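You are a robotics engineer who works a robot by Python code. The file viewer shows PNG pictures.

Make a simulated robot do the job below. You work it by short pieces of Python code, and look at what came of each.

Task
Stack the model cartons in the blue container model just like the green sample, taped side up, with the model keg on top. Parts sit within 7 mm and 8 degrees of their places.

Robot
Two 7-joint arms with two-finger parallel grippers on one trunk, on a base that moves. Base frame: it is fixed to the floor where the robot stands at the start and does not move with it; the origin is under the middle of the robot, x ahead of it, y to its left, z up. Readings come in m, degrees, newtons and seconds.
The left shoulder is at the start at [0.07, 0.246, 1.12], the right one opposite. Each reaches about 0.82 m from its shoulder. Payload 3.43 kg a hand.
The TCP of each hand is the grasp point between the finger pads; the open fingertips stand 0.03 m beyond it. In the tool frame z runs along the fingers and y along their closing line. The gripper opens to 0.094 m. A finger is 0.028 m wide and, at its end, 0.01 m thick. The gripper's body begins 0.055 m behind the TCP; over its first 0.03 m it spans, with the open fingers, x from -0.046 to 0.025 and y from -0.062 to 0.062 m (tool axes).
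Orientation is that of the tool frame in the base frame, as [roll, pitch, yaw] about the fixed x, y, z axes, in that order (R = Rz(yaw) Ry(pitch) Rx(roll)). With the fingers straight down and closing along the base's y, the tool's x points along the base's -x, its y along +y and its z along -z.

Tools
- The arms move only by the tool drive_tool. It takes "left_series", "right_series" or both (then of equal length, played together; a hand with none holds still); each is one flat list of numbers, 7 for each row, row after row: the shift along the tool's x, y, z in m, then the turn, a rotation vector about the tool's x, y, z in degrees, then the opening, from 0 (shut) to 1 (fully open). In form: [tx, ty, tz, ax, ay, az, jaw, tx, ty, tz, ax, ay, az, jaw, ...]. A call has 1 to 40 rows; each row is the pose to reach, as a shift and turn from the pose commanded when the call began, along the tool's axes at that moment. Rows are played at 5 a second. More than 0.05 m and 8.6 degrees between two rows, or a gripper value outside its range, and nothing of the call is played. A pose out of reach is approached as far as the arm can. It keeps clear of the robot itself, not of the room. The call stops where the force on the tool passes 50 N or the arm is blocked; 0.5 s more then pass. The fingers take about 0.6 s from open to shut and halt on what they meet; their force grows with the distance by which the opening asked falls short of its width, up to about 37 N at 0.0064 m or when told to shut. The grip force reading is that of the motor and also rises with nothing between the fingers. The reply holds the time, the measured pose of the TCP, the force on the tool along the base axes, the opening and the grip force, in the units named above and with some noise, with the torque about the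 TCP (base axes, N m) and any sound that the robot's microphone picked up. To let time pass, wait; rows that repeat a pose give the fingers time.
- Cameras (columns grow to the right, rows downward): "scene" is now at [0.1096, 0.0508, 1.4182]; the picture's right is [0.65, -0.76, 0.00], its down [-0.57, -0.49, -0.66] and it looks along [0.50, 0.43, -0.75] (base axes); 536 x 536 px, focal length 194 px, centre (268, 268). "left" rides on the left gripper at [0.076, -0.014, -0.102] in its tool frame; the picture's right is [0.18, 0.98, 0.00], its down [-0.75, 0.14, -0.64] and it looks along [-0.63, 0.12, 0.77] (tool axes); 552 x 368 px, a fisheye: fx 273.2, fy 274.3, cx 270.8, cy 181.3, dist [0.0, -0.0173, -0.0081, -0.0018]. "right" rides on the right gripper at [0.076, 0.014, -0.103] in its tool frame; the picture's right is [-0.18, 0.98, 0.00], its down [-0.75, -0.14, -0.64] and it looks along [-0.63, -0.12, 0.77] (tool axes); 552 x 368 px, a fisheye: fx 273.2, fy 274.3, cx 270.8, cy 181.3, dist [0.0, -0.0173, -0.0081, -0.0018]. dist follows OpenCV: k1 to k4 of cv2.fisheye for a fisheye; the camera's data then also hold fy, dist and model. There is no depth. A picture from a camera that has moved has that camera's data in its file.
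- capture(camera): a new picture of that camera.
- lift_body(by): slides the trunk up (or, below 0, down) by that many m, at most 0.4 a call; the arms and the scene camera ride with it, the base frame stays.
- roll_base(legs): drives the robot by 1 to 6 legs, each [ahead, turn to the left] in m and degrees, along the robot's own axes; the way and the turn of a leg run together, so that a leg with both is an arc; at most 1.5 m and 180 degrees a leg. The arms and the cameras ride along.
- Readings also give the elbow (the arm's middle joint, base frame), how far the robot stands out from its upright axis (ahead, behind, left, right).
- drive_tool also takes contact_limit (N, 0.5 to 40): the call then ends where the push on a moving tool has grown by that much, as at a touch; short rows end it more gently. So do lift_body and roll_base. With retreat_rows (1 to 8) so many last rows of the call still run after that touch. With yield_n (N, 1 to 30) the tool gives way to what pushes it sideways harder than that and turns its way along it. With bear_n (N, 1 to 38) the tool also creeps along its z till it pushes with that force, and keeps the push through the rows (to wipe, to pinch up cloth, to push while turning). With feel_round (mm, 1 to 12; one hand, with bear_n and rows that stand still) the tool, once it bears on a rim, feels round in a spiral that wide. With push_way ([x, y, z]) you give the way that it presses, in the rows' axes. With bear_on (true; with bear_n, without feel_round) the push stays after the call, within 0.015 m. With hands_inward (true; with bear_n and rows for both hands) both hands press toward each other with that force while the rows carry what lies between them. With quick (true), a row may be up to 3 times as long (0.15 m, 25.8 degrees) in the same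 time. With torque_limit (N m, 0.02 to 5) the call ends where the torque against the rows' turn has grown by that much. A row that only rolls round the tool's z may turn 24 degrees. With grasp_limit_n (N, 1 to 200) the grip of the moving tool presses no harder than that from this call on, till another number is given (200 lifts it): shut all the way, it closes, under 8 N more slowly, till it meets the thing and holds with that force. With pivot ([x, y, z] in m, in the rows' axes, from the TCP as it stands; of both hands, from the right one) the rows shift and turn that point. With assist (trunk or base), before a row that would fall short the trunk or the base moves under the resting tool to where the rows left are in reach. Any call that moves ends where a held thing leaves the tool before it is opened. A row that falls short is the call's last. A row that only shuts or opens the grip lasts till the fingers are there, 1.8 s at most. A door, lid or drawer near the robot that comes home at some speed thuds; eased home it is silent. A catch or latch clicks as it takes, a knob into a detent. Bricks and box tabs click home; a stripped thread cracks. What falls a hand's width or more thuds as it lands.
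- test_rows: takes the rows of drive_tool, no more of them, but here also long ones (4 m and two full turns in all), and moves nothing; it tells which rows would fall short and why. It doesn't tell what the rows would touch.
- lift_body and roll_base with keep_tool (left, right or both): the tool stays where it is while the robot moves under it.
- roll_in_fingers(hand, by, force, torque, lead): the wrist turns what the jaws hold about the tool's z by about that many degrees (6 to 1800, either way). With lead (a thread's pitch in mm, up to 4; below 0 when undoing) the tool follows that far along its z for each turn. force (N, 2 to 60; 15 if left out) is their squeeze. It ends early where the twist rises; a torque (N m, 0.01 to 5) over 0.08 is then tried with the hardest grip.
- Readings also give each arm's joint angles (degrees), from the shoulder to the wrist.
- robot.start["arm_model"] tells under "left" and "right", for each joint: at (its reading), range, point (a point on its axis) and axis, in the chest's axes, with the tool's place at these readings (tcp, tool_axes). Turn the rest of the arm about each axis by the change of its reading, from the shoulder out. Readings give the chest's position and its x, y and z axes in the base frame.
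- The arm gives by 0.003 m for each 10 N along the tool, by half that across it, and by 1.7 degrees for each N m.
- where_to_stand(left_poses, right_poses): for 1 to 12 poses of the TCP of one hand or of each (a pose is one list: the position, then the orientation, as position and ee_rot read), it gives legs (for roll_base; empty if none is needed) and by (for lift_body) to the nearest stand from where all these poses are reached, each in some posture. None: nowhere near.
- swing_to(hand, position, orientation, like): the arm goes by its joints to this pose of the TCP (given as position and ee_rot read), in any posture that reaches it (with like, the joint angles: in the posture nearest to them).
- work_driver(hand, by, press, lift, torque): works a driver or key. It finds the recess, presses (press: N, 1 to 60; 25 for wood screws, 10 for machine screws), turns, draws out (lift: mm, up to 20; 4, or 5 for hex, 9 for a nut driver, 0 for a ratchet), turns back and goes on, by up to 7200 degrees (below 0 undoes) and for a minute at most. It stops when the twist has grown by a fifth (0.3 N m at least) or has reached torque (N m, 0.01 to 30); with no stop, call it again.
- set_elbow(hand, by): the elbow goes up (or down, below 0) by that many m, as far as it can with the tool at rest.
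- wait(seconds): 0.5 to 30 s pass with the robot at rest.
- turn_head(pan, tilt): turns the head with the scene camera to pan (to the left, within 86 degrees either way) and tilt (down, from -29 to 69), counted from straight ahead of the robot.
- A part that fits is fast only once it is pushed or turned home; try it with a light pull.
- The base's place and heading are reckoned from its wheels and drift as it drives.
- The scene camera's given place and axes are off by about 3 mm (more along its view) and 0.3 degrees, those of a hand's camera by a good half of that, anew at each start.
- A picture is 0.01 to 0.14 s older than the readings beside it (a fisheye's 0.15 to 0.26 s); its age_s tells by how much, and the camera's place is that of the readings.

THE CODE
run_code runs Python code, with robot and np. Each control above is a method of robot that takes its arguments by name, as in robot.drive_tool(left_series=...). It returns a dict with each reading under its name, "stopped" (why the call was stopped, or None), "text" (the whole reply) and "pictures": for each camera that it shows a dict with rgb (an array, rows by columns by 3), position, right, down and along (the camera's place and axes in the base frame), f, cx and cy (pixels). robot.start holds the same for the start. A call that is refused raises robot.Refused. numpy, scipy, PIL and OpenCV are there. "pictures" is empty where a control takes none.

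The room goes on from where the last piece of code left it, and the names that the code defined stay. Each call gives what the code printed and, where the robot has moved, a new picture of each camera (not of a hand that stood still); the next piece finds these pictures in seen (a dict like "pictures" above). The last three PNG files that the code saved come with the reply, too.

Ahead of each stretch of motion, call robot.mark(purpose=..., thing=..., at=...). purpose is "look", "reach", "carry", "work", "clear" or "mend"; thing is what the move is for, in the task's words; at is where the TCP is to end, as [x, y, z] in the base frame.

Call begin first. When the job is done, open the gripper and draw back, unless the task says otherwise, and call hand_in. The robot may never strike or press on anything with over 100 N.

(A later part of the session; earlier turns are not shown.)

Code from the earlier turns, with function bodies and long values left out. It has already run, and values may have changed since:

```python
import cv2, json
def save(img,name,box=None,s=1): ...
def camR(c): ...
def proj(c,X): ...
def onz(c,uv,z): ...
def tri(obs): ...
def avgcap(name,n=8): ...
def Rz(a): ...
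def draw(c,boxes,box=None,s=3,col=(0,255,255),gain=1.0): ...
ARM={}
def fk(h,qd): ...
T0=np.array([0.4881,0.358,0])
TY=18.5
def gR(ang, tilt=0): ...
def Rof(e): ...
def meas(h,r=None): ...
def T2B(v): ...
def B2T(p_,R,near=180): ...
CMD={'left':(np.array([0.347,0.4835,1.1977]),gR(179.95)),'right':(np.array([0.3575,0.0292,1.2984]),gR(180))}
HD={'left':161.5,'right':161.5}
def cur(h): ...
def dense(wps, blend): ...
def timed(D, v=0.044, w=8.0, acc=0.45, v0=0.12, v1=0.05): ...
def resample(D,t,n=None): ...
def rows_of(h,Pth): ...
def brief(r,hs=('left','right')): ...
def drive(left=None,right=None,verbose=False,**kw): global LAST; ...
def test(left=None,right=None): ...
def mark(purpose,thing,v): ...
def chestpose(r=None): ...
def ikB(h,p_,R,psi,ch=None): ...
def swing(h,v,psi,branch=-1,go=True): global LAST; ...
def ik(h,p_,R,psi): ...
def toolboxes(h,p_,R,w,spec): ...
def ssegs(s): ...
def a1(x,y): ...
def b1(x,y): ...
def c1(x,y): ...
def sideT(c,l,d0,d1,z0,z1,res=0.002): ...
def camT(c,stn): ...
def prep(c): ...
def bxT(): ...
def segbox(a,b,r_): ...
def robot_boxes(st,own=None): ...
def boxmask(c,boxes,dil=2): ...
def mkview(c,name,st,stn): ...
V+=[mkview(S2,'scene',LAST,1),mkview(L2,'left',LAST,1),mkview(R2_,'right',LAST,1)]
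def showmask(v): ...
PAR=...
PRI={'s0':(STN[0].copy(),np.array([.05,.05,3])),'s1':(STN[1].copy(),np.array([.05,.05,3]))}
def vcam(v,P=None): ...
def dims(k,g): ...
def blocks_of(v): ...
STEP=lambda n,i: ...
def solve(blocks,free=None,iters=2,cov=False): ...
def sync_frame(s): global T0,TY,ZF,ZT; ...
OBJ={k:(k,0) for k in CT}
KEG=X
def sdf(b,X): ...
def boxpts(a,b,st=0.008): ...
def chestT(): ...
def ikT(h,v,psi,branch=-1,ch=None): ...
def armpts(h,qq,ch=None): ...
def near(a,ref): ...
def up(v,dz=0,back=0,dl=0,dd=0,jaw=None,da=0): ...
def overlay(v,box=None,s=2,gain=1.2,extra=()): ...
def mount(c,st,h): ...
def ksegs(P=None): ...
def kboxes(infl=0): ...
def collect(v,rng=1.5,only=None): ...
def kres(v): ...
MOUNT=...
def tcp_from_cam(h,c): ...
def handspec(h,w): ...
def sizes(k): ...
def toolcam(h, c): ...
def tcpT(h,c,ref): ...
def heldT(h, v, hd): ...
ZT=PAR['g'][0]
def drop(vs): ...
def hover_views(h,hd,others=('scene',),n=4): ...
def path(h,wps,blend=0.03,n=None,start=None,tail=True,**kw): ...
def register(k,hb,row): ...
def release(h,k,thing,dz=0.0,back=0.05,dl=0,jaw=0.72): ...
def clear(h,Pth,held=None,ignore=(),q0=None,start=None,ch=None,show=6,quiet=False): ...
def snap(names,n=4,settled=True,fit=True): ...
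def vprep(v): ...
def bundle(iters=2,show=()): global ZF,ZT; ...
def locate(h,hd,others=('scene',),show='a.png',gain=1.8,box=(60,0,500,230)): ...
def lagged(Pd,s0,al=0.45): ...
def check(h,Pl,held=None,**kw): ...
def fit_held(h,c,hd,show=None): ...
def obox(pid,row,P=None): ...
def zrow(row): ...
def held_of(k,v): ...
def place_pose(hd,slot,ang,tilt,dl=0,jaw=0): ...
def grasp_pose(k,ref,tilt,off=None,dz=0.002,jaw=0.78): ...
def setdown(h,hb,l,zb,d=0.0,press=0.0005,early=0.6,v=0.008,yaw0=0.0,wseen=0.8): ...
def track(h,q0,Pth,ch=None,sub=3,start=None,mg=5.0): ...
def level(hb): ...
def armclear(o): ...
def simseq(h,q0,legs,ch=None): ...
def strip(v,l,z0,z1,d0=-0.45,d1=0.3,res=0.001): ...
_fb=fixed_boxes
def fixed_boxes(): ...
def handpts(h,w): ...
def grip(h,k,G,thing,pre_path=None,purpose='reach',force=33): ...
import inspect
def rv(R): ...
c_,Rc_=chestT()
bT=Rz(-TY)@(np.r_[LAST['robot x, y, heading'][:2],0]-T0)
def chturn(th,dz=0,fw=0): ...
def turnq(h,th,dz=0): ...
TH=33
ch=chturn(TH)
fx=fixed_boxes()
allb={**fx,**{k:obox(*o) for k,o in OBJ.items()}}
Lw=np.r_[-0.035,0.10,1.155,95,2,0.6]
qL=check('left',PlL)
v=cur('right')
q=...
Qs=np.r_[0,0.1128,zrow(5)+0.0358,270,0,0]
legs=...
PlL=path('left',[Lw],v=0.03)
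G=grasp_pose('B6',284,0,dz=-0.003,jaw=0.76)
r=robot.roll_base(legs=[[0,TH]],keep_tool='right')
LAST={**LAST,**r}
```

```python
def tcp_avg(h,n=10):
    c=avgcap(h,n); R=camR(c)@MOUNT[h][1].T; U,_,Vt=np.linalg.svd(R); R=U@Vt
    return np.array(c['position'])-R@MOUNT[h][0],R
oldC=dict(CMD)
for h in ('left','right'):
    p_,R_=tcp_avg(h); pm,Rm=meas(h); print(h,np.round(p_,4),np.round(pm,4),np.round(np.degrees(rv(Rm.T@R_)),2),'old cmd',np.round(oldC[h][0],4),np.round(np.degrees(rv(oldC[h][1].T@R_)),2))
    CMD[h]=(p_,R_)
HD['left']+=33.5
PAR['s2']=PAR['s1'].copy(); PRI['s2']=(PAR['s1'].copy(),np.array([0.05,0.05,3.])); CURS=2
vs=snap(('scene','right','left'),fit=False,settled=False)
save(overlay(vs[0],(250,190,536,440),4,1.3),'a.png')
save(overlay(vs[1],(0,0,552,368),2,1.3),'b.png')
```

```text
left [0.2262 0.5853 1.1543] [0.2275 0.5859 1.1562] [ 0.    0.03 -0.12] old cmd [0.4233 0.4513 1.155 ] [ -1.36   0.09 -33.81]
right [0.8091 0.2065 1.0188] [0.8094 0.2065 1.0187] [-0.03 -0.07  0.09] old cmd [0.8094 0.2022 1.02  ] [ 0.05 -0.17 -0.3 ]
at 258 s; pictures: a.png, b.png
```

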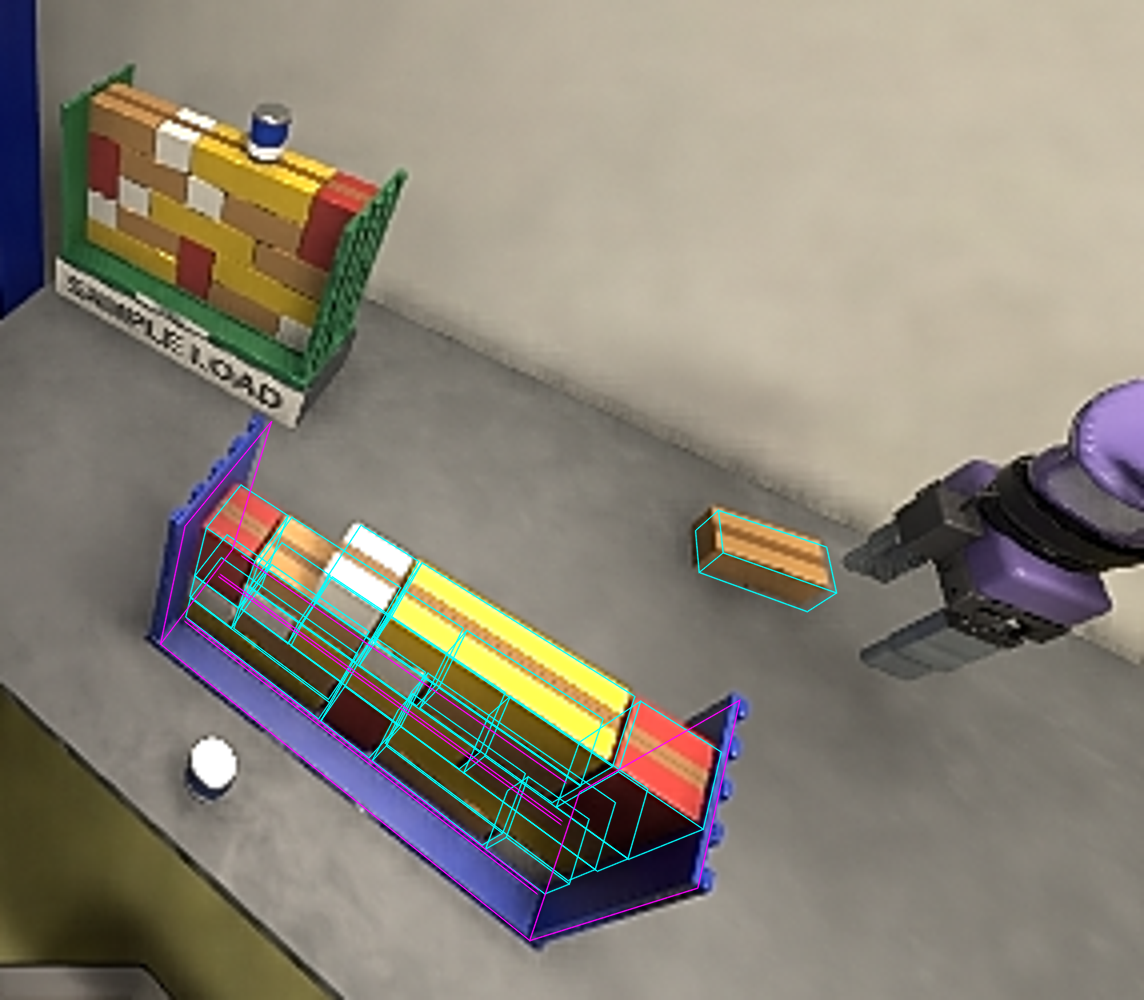

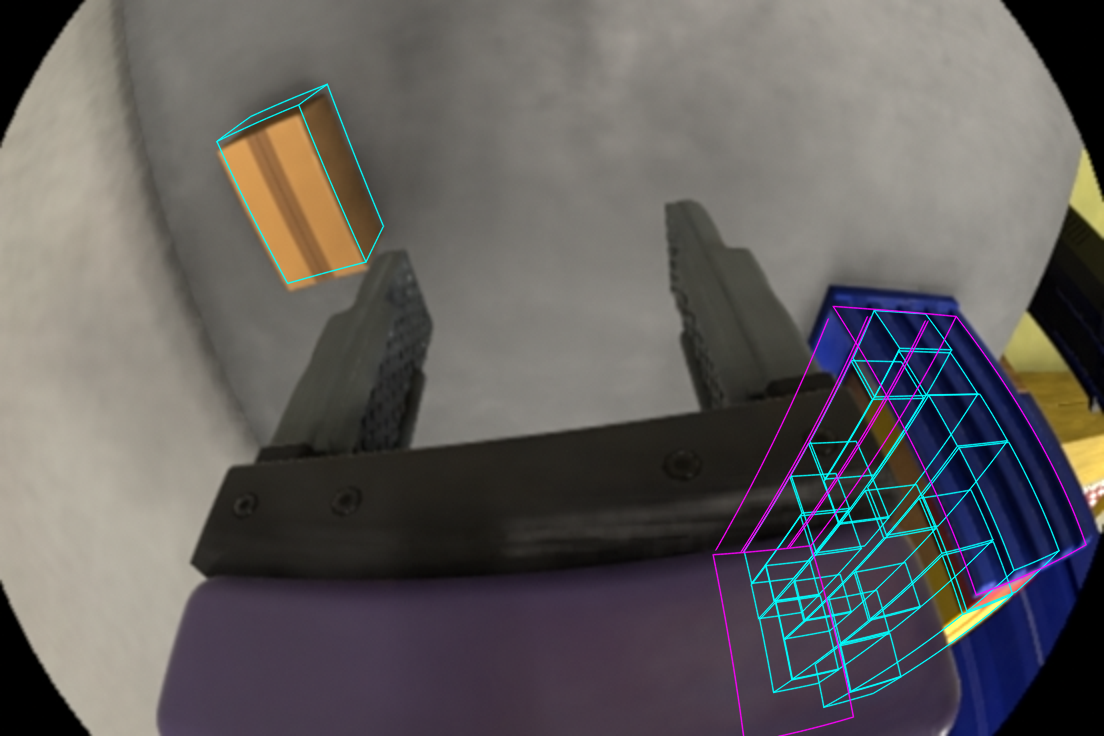

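```python
for rg in (2.5,2,1.5):
    collect(vs[0],rg); n_,md,sd=solve(blocks_of(vs[0]),['s2'],3); print(n_,round(md,3),PAR['s2'])
for rg in (5,3,2):
    for v in vs[1:]: collect(v,rg)
    collect(vs[0],1.5)
    n_,md,sd=solve([b for v in vs for b in blocks_of(v)],['s2']+[v['id'] for v in vs],3); print(n_,round(md,3),PAR['s2'],np.round(sd['s2'],4))
for v in vs: print(v['name'],np.round(PAR[v['id']]*1000,1))
sync_frame('s2')
save(overlay(vs[0],(250,190,536,440),4,1.3),'a.png')
save(overlay(vs[1],(0,0,552,368),2,1.3),'b.png')
save(overlay(vs[2],(0,0,552,368),2,1.3),'c.png')
print(np.round(cur('left'),4),np.round(cur('right'),4))
```

```text
364 0.133 [ 0.4881  0.3708 19.1876]
369 0.128 [ 0.4881  0.3712 19.1684]
363 0.125 [ 0.4881  0.3711 19.1771]
583 0.148 [ 0.4875  0.3703 19.1545] [0.0006 0.0006 0.0661]
557 0.124 [ 0.4874  0.3703 19.1425] [0.0006 0.0006 0.0656]
567 0.124 [ 0.4874  0.3703 19.1376] [0.0006 0.0006 0.0654]
scene [-0.1  0.4 -0.5 -0.4  0.1  0.4]
right [-0.4 -0.1  0.5 -0.3 -0.5 -0.2]
left [ 0.2  0.1 -0.  -0.2  0.2 -0.1]
[ -0.1763   0.2887   1.1543 128.4921   1.9693   0.72  ] [  0.2502  -0.2603   1.0188 281.97     2.1715   0.76  ]
at 258 s; pictures: a.png, b.png, c.png
```

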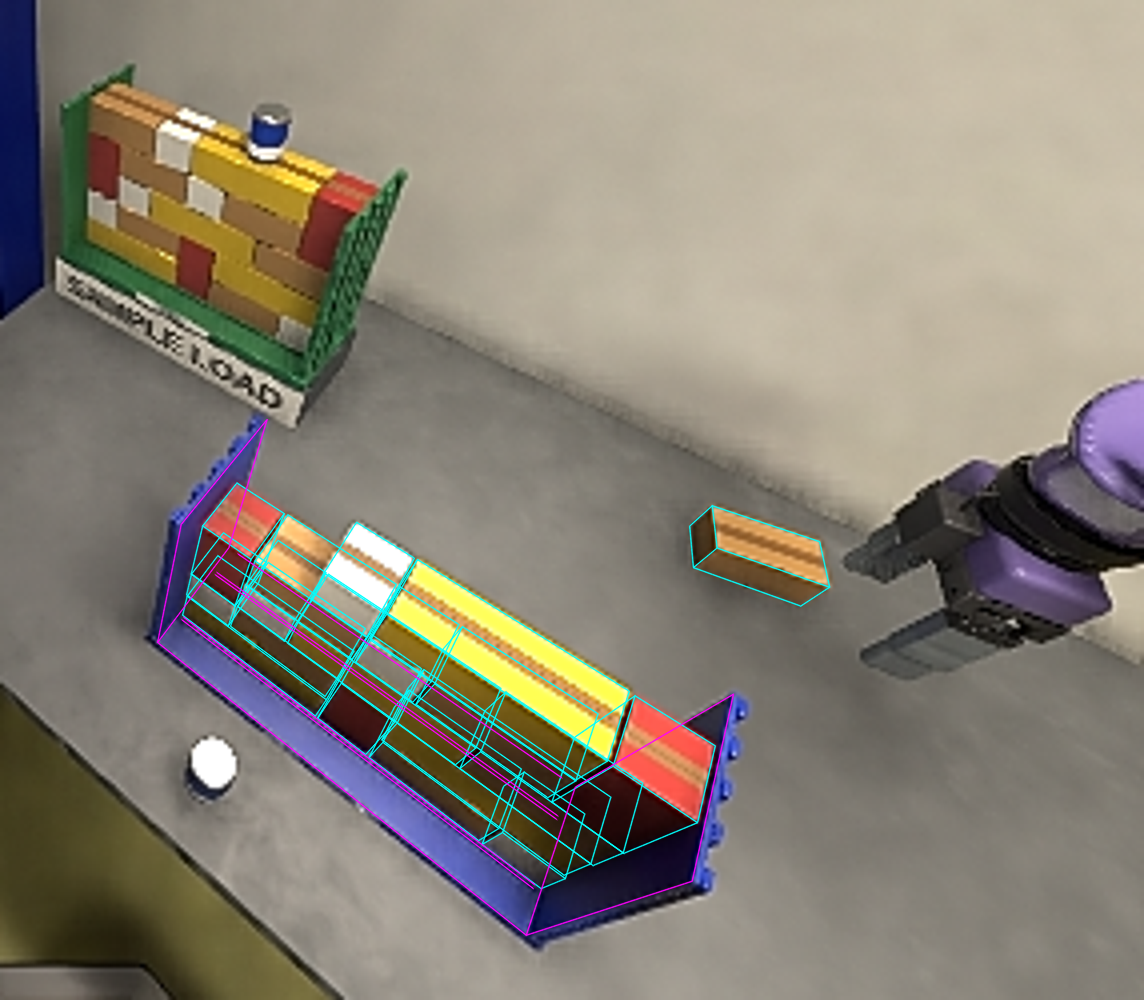

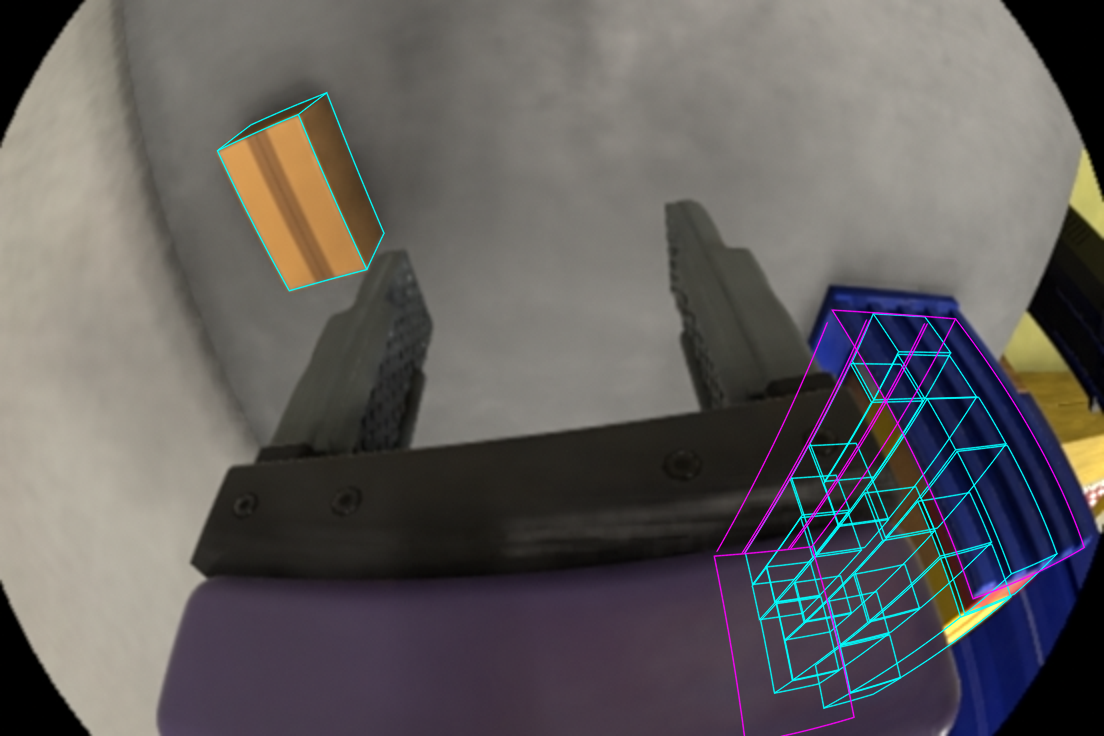

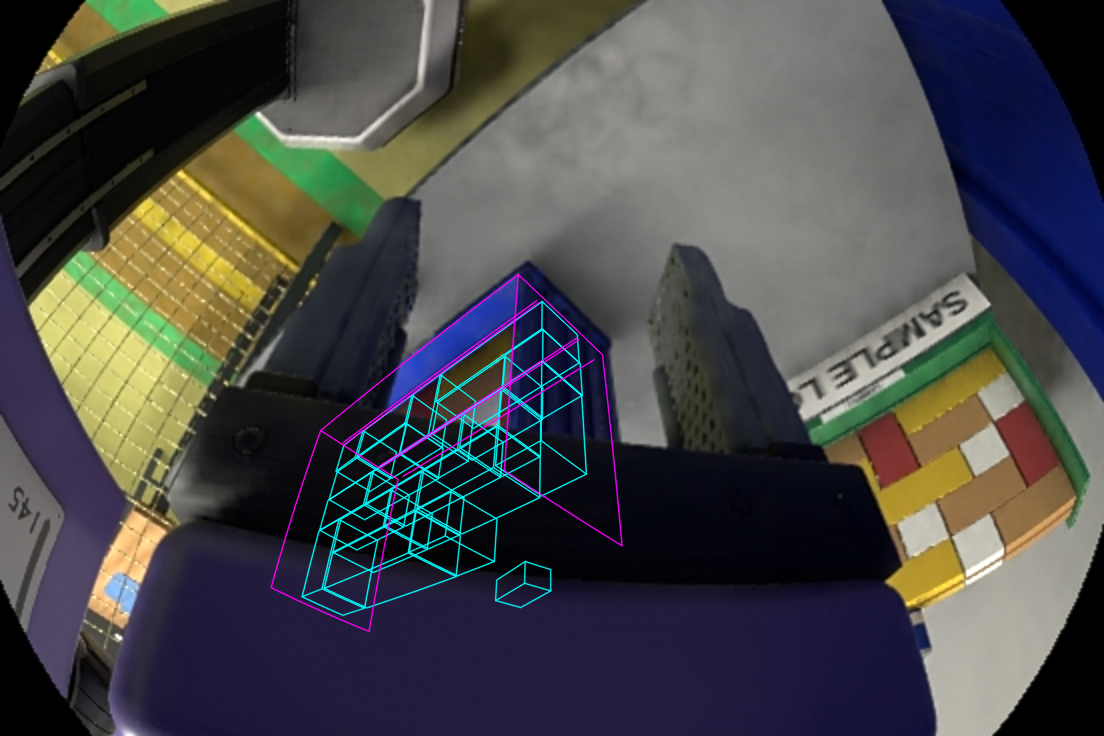

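```python
G=grasp_pose('B6',284,0,dz=-0.003,jaw=0.76); P1=up(G,back=0.045)
Pl=path('right',[up(G,back=0.09,dd=-0.01),P1],blend=0.04,v=0.035)
check('right',np.r_[Pl,[G]]); t=test(right=np.r_[Pl,[G]])
if 'every row is in reach' in t:
    mark('reach','brown carton',G)
    r=drive(right=Pl)
    vs=snap(('right','scene'))
    bundle(show=['B6','W5p','s2'])
    save(overlay(vs[0],(0,0,552,368),2.0,1.3),'a.png')
```

```text
clear right (10 rows): finger-table 5.8@10, finger-B6 9.4@10, body-B6 48.0@10, arm-wr 102.5@10, body-table 86.8@10, arm-R3 116.5@10
   joint margins [ 52  47  88  31 104  60  97] end q [ 81  57  54  33 -33 -75 -75] psi 49
   with lag: finger-B6 9.3@10, finger-table 11.8@11, body-B6 54.0@11, arm-wr 107.9@11, body-table 92.8@11
test(10 rows): every row is in reach
t 259.7 stopped: None {}
  right T [  0.3713  -0.2333   0.9293 284.3624   0.1   ] cmd [  0.3727  -0.2323   0.9286 284.1816   0.       0.76  ] w 0.0709 gf 0.0 F [0.5, 0.7, 0.7] 
    q [92.4, 62.7, 50.4, 42.9, -37.7, -78.3, -69.0] psi 54 elbowT [ 0.062 -0.28   1.239]
bundle 33624 0.144 [0.8478 0.0425 0.0877 0.1328 0.0496 0.0388 0.0789 0.0401] [0.3169 0.1189 0.8601 1.0647 0.0559 0.119  0.0029 0.003 ] 23s
  B6 [  0.3726  -0.2322 104.2658]
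  W5p [ 0.0001  0.0443 89.9738]
  s2 [ 0.4875  0.3709 19.1515]
at 260 s; pictures: scene, right, a.png
```

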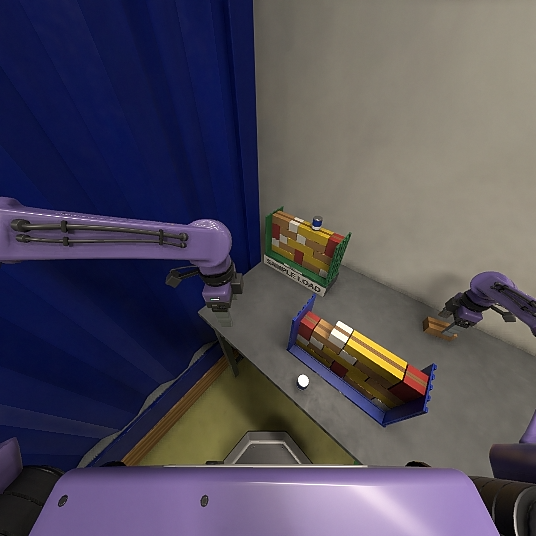

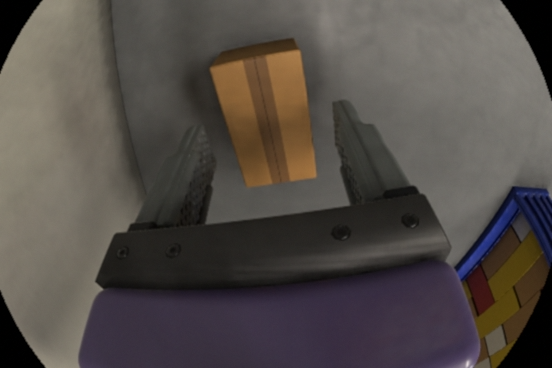

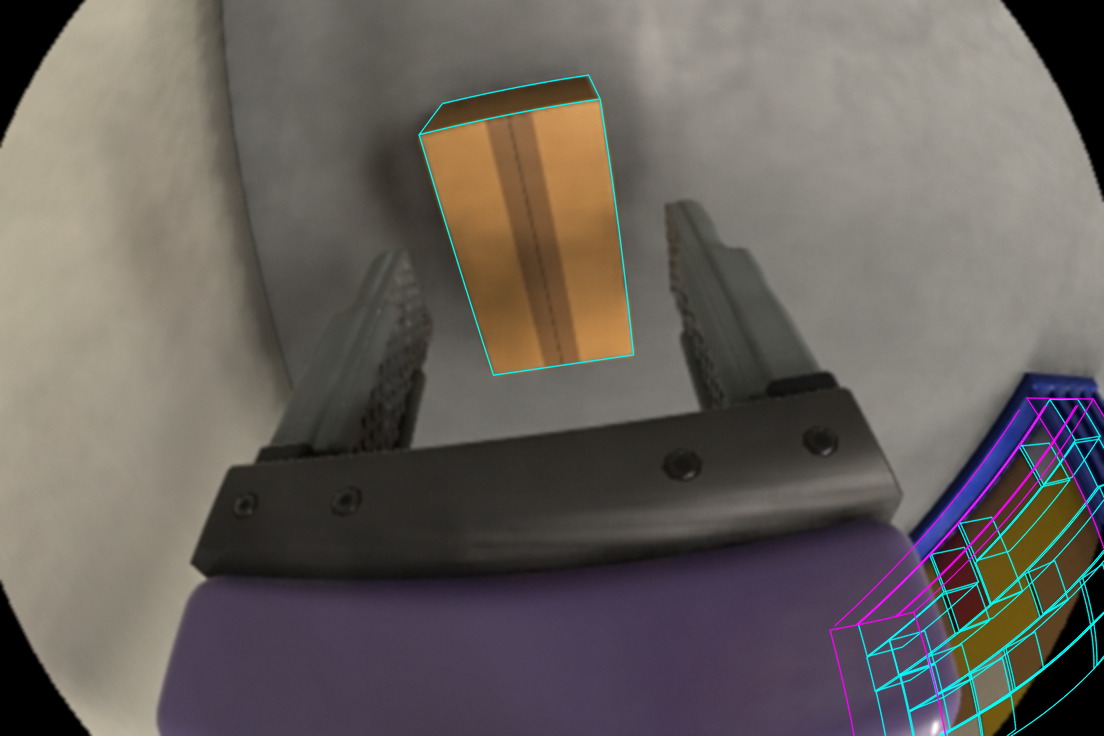

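```python
G=grasp_pose('B6',284,0,dz=-0.003,jaw=0.76)
hd=grip('right','B6',G,'brown carton')
print(hd)
Q=place_pose(hd,(0,2,5),270,0,dl=-0.0005); Hv=up(Q,0.056); c0=cur('right')
Pl=path('right',[up(c0,0.10,dd=-0.025,dl=0.01),np.r_[0.2,-0.08,1.15,277,0,0],np.r_[0.01,0.10,1.15,270,0,0],Hv],blend=0.04,v=0.036,acc=0.3)
print(np.round(Q,4)); check('right',Pl,hd); test(right=Pl)
q1,_,_=clear('right',np.r_[Pl,[up(Q,0.03),Q]],hd,show=10)
```

```text
t 261.7 stopped: None {}
  right T [  0.372   -0.2336   0.883  284.3485   0.1   ] cmd [  0.3726  -0.2322   0.8836 284.2658   0.       0.    ] w 0.0537 gf 32.0 F [0.5, 1.2, 0.7] 
    q [81.6, 56.9, 52.0, 33.0, -31.2, -74.4, -75.4] psi 47 elbowT [ 0.067 -0.255  1.206]
 held B6 shift mm [-0.7  0.7 -0.8] rot deg [ 0.01 -0.22 -0.08] n 111 res 0.17
('B6', array([-0.0007,  0.0007,  0.0156]), array([[ 1.    , -0.0013,  0.0038],
       [-0.0013, -1.    ,  0.0002],
       [ 0.0038, -0.0002, -1.    ]]))
[  0.0007   0.1113   1.0554 270.       0.       0.    ]
 clear right (23 rows): finger-table 10.6@0, held-wl 12.2@23, held-W5 17.2@23, finger-wl 38.0@23, finger-W5 39.6@23, held-Y4 50.2@23
   joint margins [ 31  66  91  26 111  48  98] end q [130  44  56 118 -41 -88  38] psi 63
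   with lag: finger-table 8.6@0, held-wl 12.6@24, held-W5 17.6@24, finger-wl 38.4@24, finger-W5 39.7@24
test(23 rows): every row is in reach
 clear right (25 rows): held-B5 1.1@25, held-R1 1.2@25, held-wl 2.5@24, held-W5 2.5@25, finger-R1 6.2@25, finger-B5 6.3@25, finger-table 10.6@0, finger-W5 31.8@24, finger-wl 33.1@24, held-W3 41.2@25
   joint margins [ 31  66  91  25 111  48  98] end q [123  43  53 119 -51 -81  38] psi 63
at 262 s; pictures: scene, right
```

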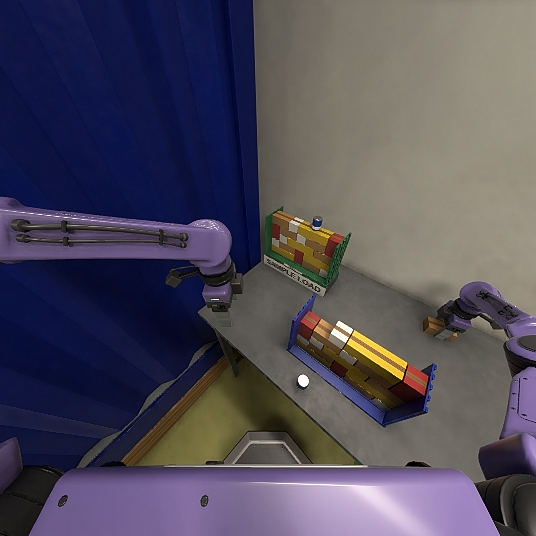

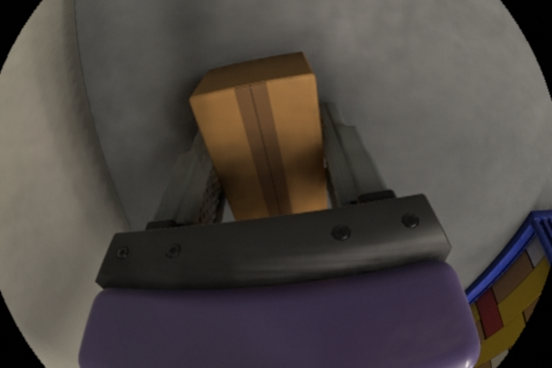

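```python
mark('carry','brown carton',Q)
r=drive(right=Pl)
hd,hb,vs=locate('right',hd,others=('scene','left'),box=(60,0,500,260))
save(overlay(vs[1],(270,270,400,400),8,1.2,[hb]),'b.png')
```

```text
t 266.6 stopped: None {}
  right T [ -0.0012   0.1093   1.1104 270.1488   0.1   ] cmd [  0.0007   0.1113   1.1114 270.       0.       0.    ] w 0.0537 gf 31.8 F [0.1, 0.0, -0.1] 
    q [127.5, 45.2, 58.1, 118.8, -42.2, -89.6, 39.6] psi 65 elbowT [ 0.05  -0.215  1.373]
 held B6 shift mm [-0.1  0.6  0.3] rot deg [ 0.02  0.06 -0.05] n 114 res 0.21
 seen [-0.      0.111   1.0965] bottom 1.0771 yaw -89.88 up [ 0.15 -0.17] | by command [0.     0.1121 1.0955] | n 93 res 0.15 sd [0.2 0.2 0.3]
at 267 s; pictures: scene, right, a.png, b.png
```

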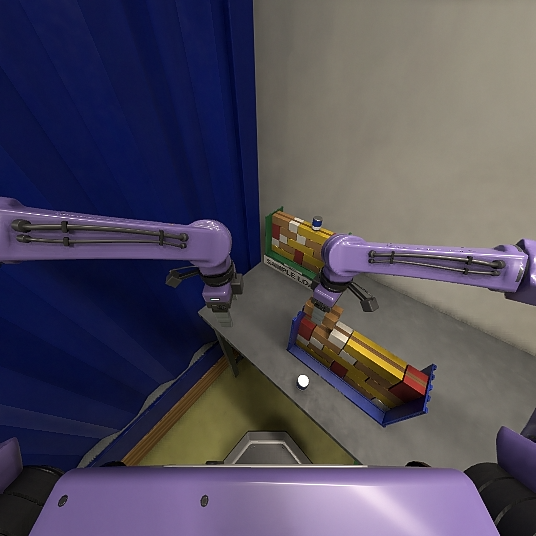

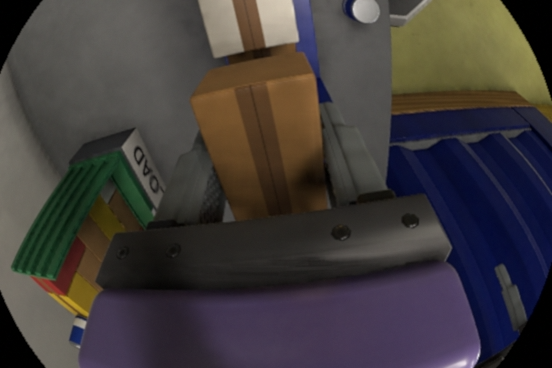

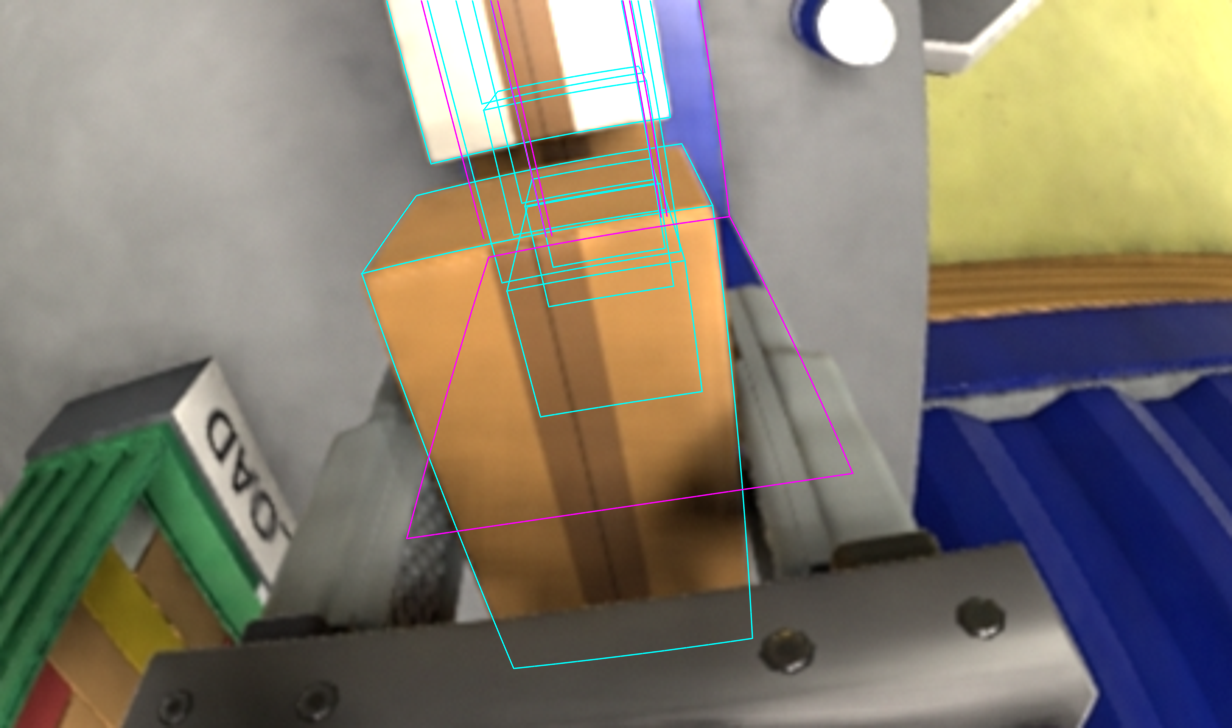

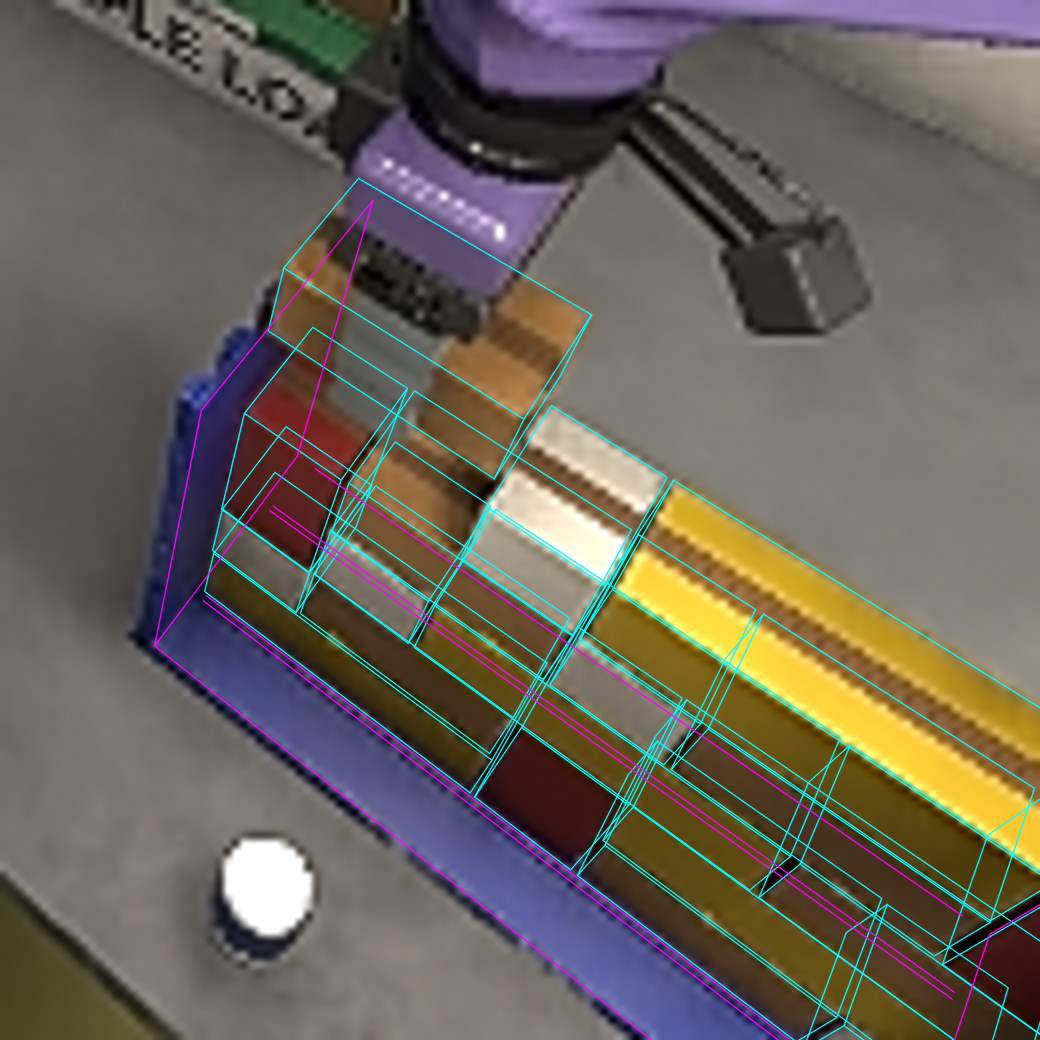

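```python
Pl,Q=setdown('right',level(hb),0.1120,zrow(5),press=0.0008,early=0.12,v=0.013,wseen=0.8)
mark('carry','brown carton',Q)
r=drive(right=Pl,contact_limit=9)
hd,hb,vs=locate('right',hd,others=('scene',),box=(60,0,500,260))
save(overlay(vs[1],(270,270,400,400),8,1.2,[hb]),'b.png')
```

```text
shift mm [ -0.    0.8 -56.5] turn -0.12 tilt 0
t 269.5 stopped: None {}
  right T [  0.0009   0.1126   1.0556 270.3487   0.1   ] cmd [  0.0007   0.1121   1.0549 269.8811   0.       0.    ] w 0.0537 gf 31.9 F [0.7, -0.1, -0.2] 
    q [120.7, 44.2, 55.7, 119.2, -52.3, -82.6, 39.2] psi 66 elbowT [ 0.058 -0.202  1.356]
 held B6 shift mm [-0.2  0.6  0.1] rot deg [ 0.03  0.08 -0.05] n 81 res 0.23
 seen [0.0005 0.1125 1.0398] bottom 1.0204 yaw -89.90 up [ 0.15 -0.09] | by command [0.     0.113  1.0389] | n 95 res 0.12 sd [0.1 0.1 0.2]
at 270 s; pictures: scene, right, a.png, b.png
```

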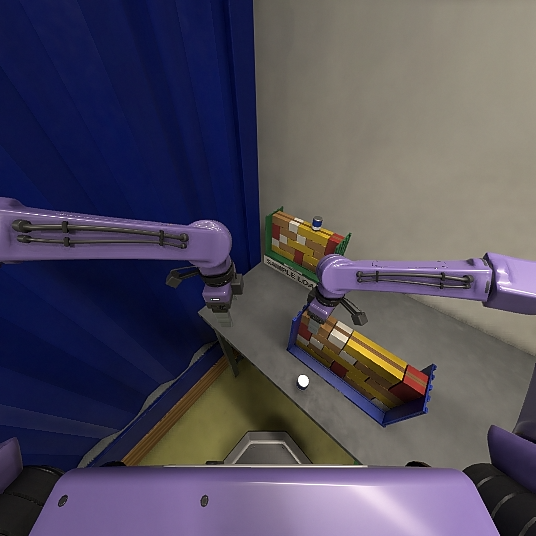

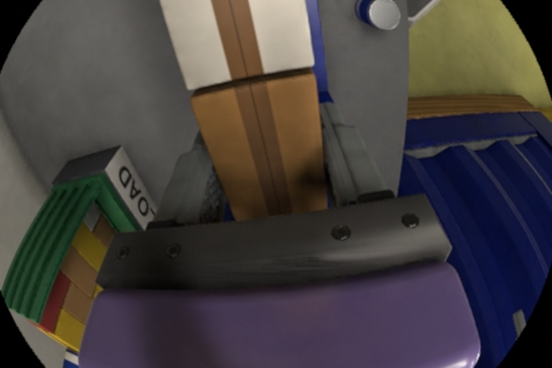

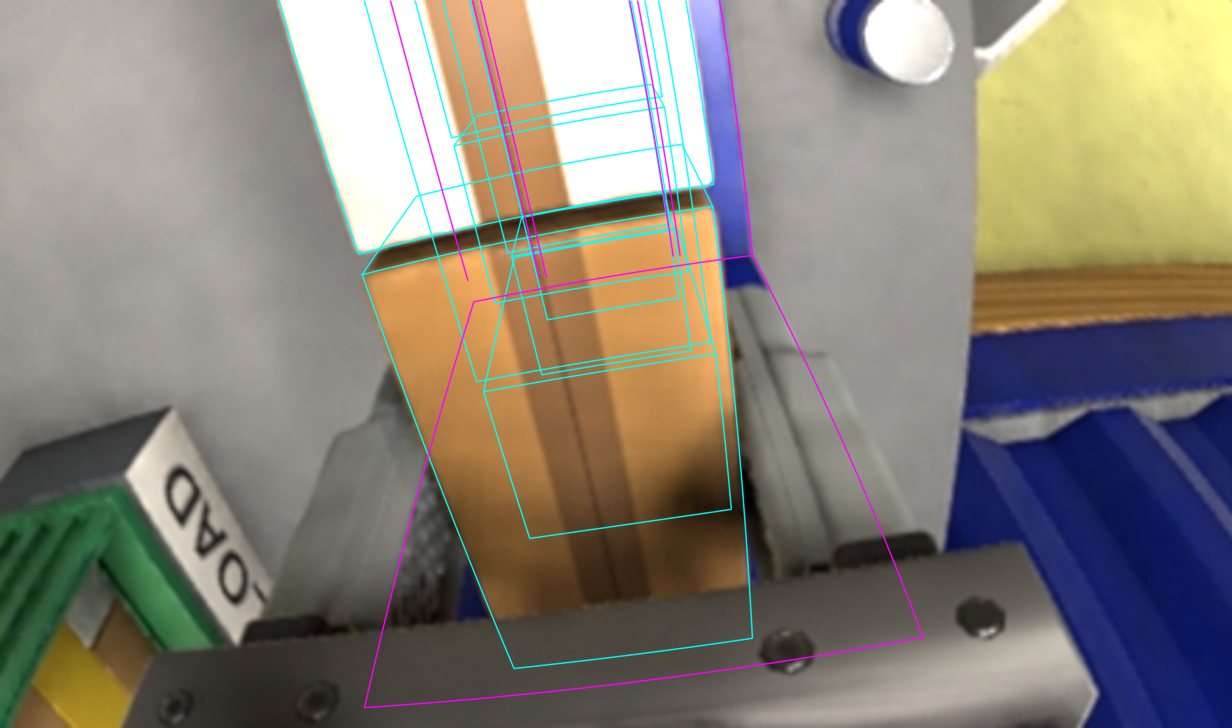

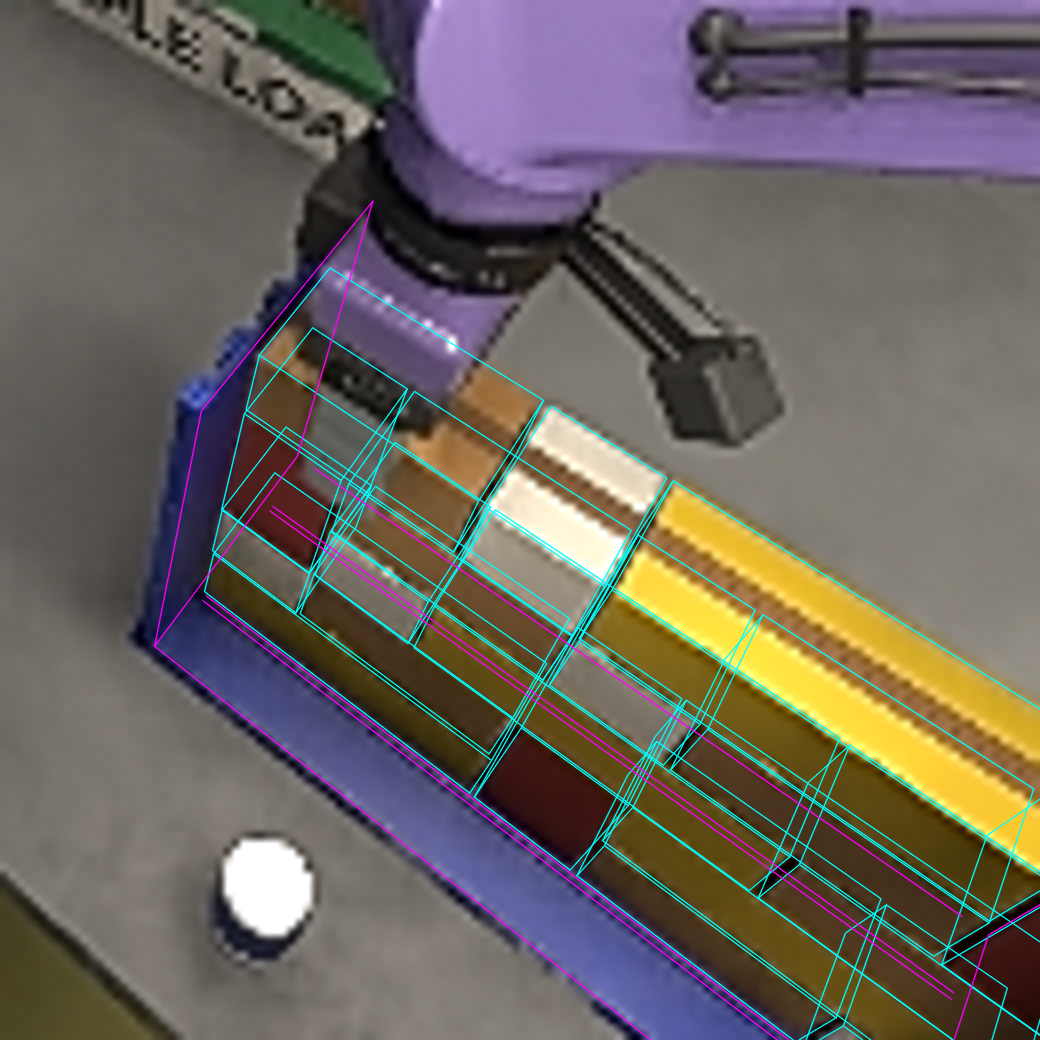

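```python
register('B6',hb,5)
r=release('right','B6','brown carton',back=0.05)
vs=snap(('right','scene'))
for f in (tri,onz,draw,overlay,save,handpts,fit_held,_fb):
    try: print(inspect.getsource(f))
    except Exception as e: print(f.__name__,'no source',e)
print(KEG)
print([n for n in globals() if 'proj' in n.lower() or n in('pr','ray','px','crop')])
save(overlay(vs[0],(60,0,500,260),2.8,1.3),'a.png')
```

```text
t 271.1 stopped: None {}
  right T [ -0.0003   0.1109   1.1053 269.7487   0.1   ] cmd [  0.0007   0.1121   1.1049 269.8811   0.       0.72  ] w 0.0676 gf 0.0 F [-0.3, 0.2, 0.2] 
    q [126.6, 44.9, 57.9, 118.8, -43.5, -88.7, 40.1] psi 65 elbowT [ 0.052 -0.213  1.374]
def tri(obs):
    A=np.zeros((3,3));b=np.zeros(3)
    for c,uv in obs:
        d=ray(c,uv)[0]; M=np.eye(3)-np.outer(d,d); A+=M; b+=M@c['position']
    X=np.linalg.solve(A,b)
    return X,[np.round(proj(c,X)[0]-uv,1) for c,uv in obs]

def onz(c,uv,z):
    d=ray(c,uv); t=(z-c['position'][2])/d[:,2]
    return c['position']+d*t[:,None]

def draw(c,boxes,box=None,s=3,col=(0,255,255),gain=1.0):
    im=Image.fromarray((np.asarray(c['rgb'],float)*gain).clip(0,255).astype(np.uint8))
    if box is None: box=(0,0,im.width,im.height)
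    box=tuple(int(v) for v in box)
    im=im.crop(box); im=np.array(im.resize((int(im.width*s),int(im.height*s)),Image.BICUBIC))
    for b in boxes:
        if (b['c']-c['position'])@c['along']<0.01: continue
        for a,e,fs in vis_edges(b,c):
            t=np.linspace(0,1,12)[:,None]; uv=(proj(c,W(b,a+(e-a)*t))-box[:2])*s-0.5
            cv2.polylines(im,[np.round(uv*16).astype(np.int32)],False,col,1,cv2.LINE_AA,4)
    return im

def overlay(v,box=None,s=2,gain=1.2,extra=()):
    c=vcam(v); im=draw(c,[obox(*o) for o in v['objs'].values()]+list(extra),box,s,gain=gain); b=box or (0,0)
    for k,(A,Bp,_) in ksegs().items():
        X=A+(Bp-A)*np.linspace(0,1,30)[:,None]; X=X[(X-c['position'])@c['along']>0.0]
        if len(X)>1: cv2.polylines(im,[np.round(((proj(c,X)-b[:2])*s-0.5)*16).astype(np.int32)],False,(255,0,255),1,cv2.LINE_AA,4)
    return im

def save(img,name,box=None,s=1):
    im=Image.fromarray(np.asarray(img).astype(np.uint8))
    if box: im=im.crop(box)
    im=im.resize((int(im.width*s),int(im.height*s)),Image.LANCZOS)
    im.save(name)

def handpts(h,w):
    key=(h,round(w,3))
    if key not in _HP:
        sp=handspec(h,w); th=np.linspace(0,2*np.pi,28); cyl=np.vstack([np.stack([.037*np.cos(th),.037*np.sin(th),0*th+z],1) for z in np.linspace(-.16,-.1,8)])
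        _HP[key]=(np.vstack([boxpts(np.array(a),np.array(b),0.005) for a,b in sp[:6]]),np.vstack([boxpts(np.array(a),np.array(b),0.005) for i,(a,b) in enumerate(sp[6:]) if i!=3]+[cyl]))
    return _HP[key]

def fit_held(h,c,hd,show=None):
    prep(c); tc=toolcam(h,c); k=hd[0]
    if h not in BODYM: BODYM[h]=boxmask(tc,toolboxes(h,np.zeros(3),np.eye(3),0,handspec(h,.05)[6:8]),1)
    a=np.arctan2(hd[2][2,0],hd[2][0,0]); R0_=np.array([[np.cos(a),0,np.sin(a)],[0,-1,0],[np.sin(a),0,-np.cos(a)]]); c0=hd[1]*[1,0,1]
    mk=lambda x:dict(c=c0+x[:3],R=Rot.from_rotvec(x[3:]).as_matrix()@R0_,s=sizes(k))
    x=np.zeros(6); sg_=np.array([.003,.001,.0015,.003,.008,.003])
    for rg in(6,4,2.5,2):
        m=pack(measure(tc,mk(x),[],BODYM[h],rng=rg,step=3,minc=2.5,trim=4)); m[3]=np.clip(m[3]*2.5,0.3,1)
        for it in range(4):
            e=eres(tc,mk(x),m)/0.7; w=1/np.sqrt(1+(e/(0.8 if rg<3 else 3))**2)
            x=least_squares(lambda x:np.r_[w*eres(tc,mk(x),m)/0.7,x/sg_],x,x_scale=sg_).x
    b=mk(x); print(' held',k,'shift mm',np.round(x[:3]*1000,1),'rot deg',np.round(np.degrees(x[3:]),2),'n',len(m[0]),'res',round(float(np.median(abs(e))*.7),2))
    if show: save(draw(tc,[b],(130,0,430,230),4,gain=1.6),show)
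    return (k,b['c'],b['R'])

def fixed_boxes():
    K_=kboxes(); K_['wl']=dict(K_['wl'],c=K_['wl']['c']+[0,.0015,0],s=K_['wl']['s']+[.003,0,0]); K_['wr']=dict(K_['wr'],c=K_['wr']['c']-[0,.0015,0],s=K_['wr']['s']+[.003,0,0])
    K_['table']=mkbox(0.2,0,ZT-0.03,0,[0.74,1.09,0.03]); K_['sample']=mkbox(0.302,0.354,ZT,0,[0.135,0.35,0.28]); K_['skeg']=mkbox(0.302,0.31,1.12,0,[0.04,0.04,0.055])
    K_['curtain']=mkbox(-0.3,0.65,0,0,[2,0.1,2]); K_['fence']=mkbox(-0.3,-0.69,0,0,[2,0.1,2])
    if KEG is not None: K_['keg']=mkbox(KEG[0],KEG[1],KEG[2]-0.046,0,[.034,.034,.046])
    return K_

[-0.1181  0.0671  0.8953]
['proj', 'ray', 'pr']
at 271 s; pictures: scene, right, a.png
```

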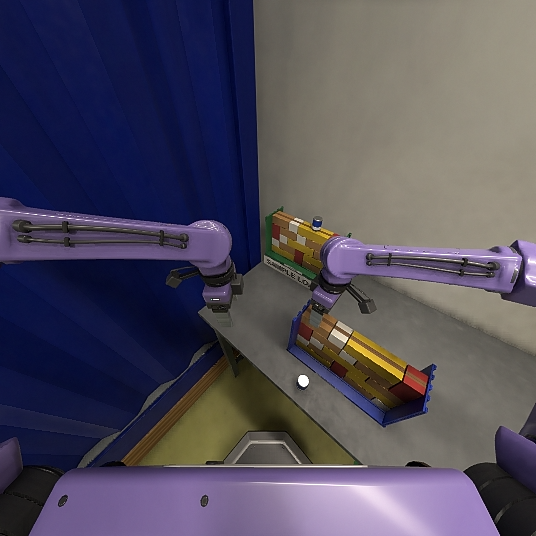

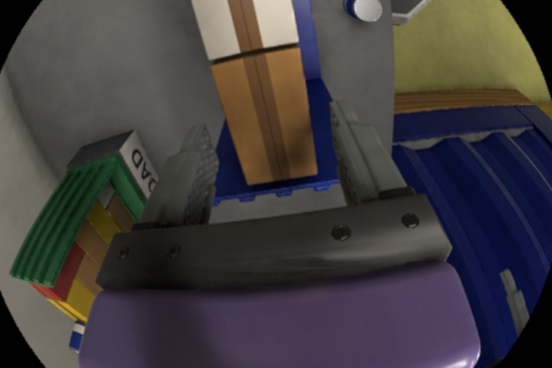

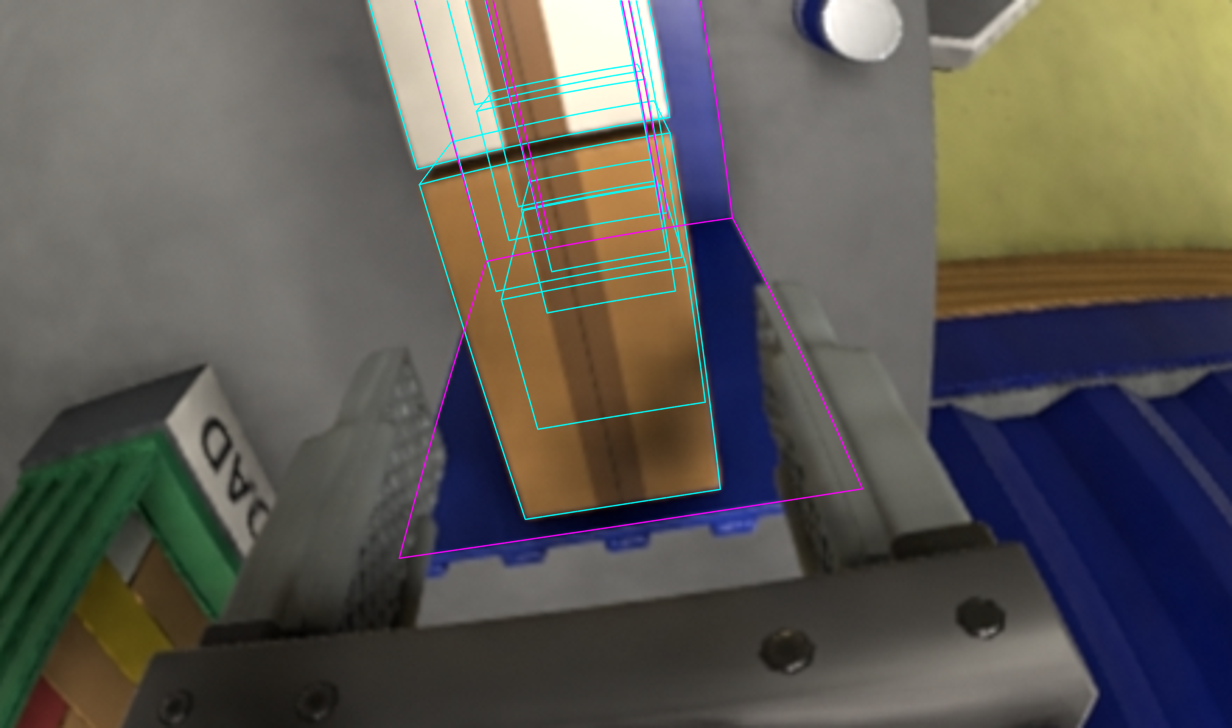

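```python
def cylim(c,p0,rad,hh,half=28,s=10,gain=1.2,axis=None,extra=()):
    p0=np.array(p0,float); R_=np.eye(3) if axis is None else axis
    uv=proj(c,p0+R_[:,2]*hh/2)[0]; box=(int(uv[0]-half),int(uv[1]-half),int(uv[0]+half),int(uv[1]+half)); im=draw(c,list(extra),box,s,gain=gain)
    th=np.linspace(0,2*np.pi,60)
    for z in (0,hh):
        X=p0+np.c_[rad*np.cos(th),rad*np.sin(th),0*th+z]@R_.T
        cv2.polylines(im,[np.round(((proj(c,X)-box[:2])*s-0.5)*16).astype(np.int32)],False,(255,0,0),1,cv2.LINE_AA,4)
    return im
kc=np.array([KEG[0],KEG[1],ZT]); cand=[]
for v in V:
    c=vcam(v); X=kc+[0,0,.03]
    if (X-c['position'])@c['along']<0.02: continue
    uv=proj(c,X)[0]; H_,W_=c['rgb'].shape[:2]
    if 15<uv[0]<W_-15 and 8<uv[1]<H_-15 and v['name']!='scene' and uv[1]<150 and not v['mask'][int(uv[1]),int(uv[0])]: cand.append(v); print(v['id'],v['name'],np.round(uv),np.round(c['position'],2))
sel=cand[-6:]+[vs[1]]+[cand[0]]
ims=[cylim(vcam(v),kc,0.017,0.047,half=32 if v['name']!='scene' else 16,s=6 if v['name']!='scene' else 12) for v in sel]
save(np.vstack([np.hstack(ims[:4]),np.hstack(ims[4:8])]),'a.png')
```

```text
v1 left [207.  39.] [-0.18  0.17  1.3 ]
v2 right [441.  22.] [-0.3  -0.23  1.4 ]
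v6 left [232. 118.] [-0.07  0.3   1.32]
v8 left [140.  78.] [ 0.03 -0.    1.02]
v102 left [22. 76.] [-0.15  0.29  1.06]
v127 right [407.  32.] [-0.01 -0.    1.08]
v129 right [472.  87.] [-0.01 -0.    0.99]
v131 right [433.  62.] [-0.01 -0.01  1.04]
v139 right [407.  70.] [-0.01 -0.01  1.09]
v141 right [438.  92.] [-0.01 -0.01  1.04]
v142 right [408.  70.] [-0.01 -0.01  1.09]
v150 right [406.  42.] [-0.01  0.    1.09]
v152 right [413.  40.] [-0.01  0.01  1.08]
v153 right [392.  30.] [-0.01  0.    1.12]
v155 right [390. 118.] [-0.01 -0.08  1.13]
v157 right [408. 144.] [-0.01 -0.08  1.08]
v158 right [389. 119.] [-0.01 -0.08  1.13]
v161 right [389.  55.] [-0.01 -0.02  1.13]
v163 right [394.  54.] [-0.01 -0.01  1.12]
v164 right [377.  44.] [-0.01 -0.02  1.17]
v198 left [165.  26.] [-0.01  0.13  1.17]
v200 left [162.  25.] [-0.01  0.12  1.16]
v202 left [176.  19.] [-0.01  0.12  1.2 ]
v209 right [361.   9.] [-0.01  0.03  1.22]
v212 right [377.  12.] [-0.01  0.04  1.16]
Traceback (most recent call last):
  File "code141", line 17, in <module>
    save(np.vstack([np.hstack(ims[:4]),np.hstack(ims[4:8])]),'a.png')
                    ~~~~~~~~~^^^^^^^^^
ValueError: all the input array dimensions except for the concatenation axis must match exactly, but along dimension 0, the array at index 0 has size 384 and the array at index 1 has size 378
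at 271 s; pictures: none, as the robot has not moved
```

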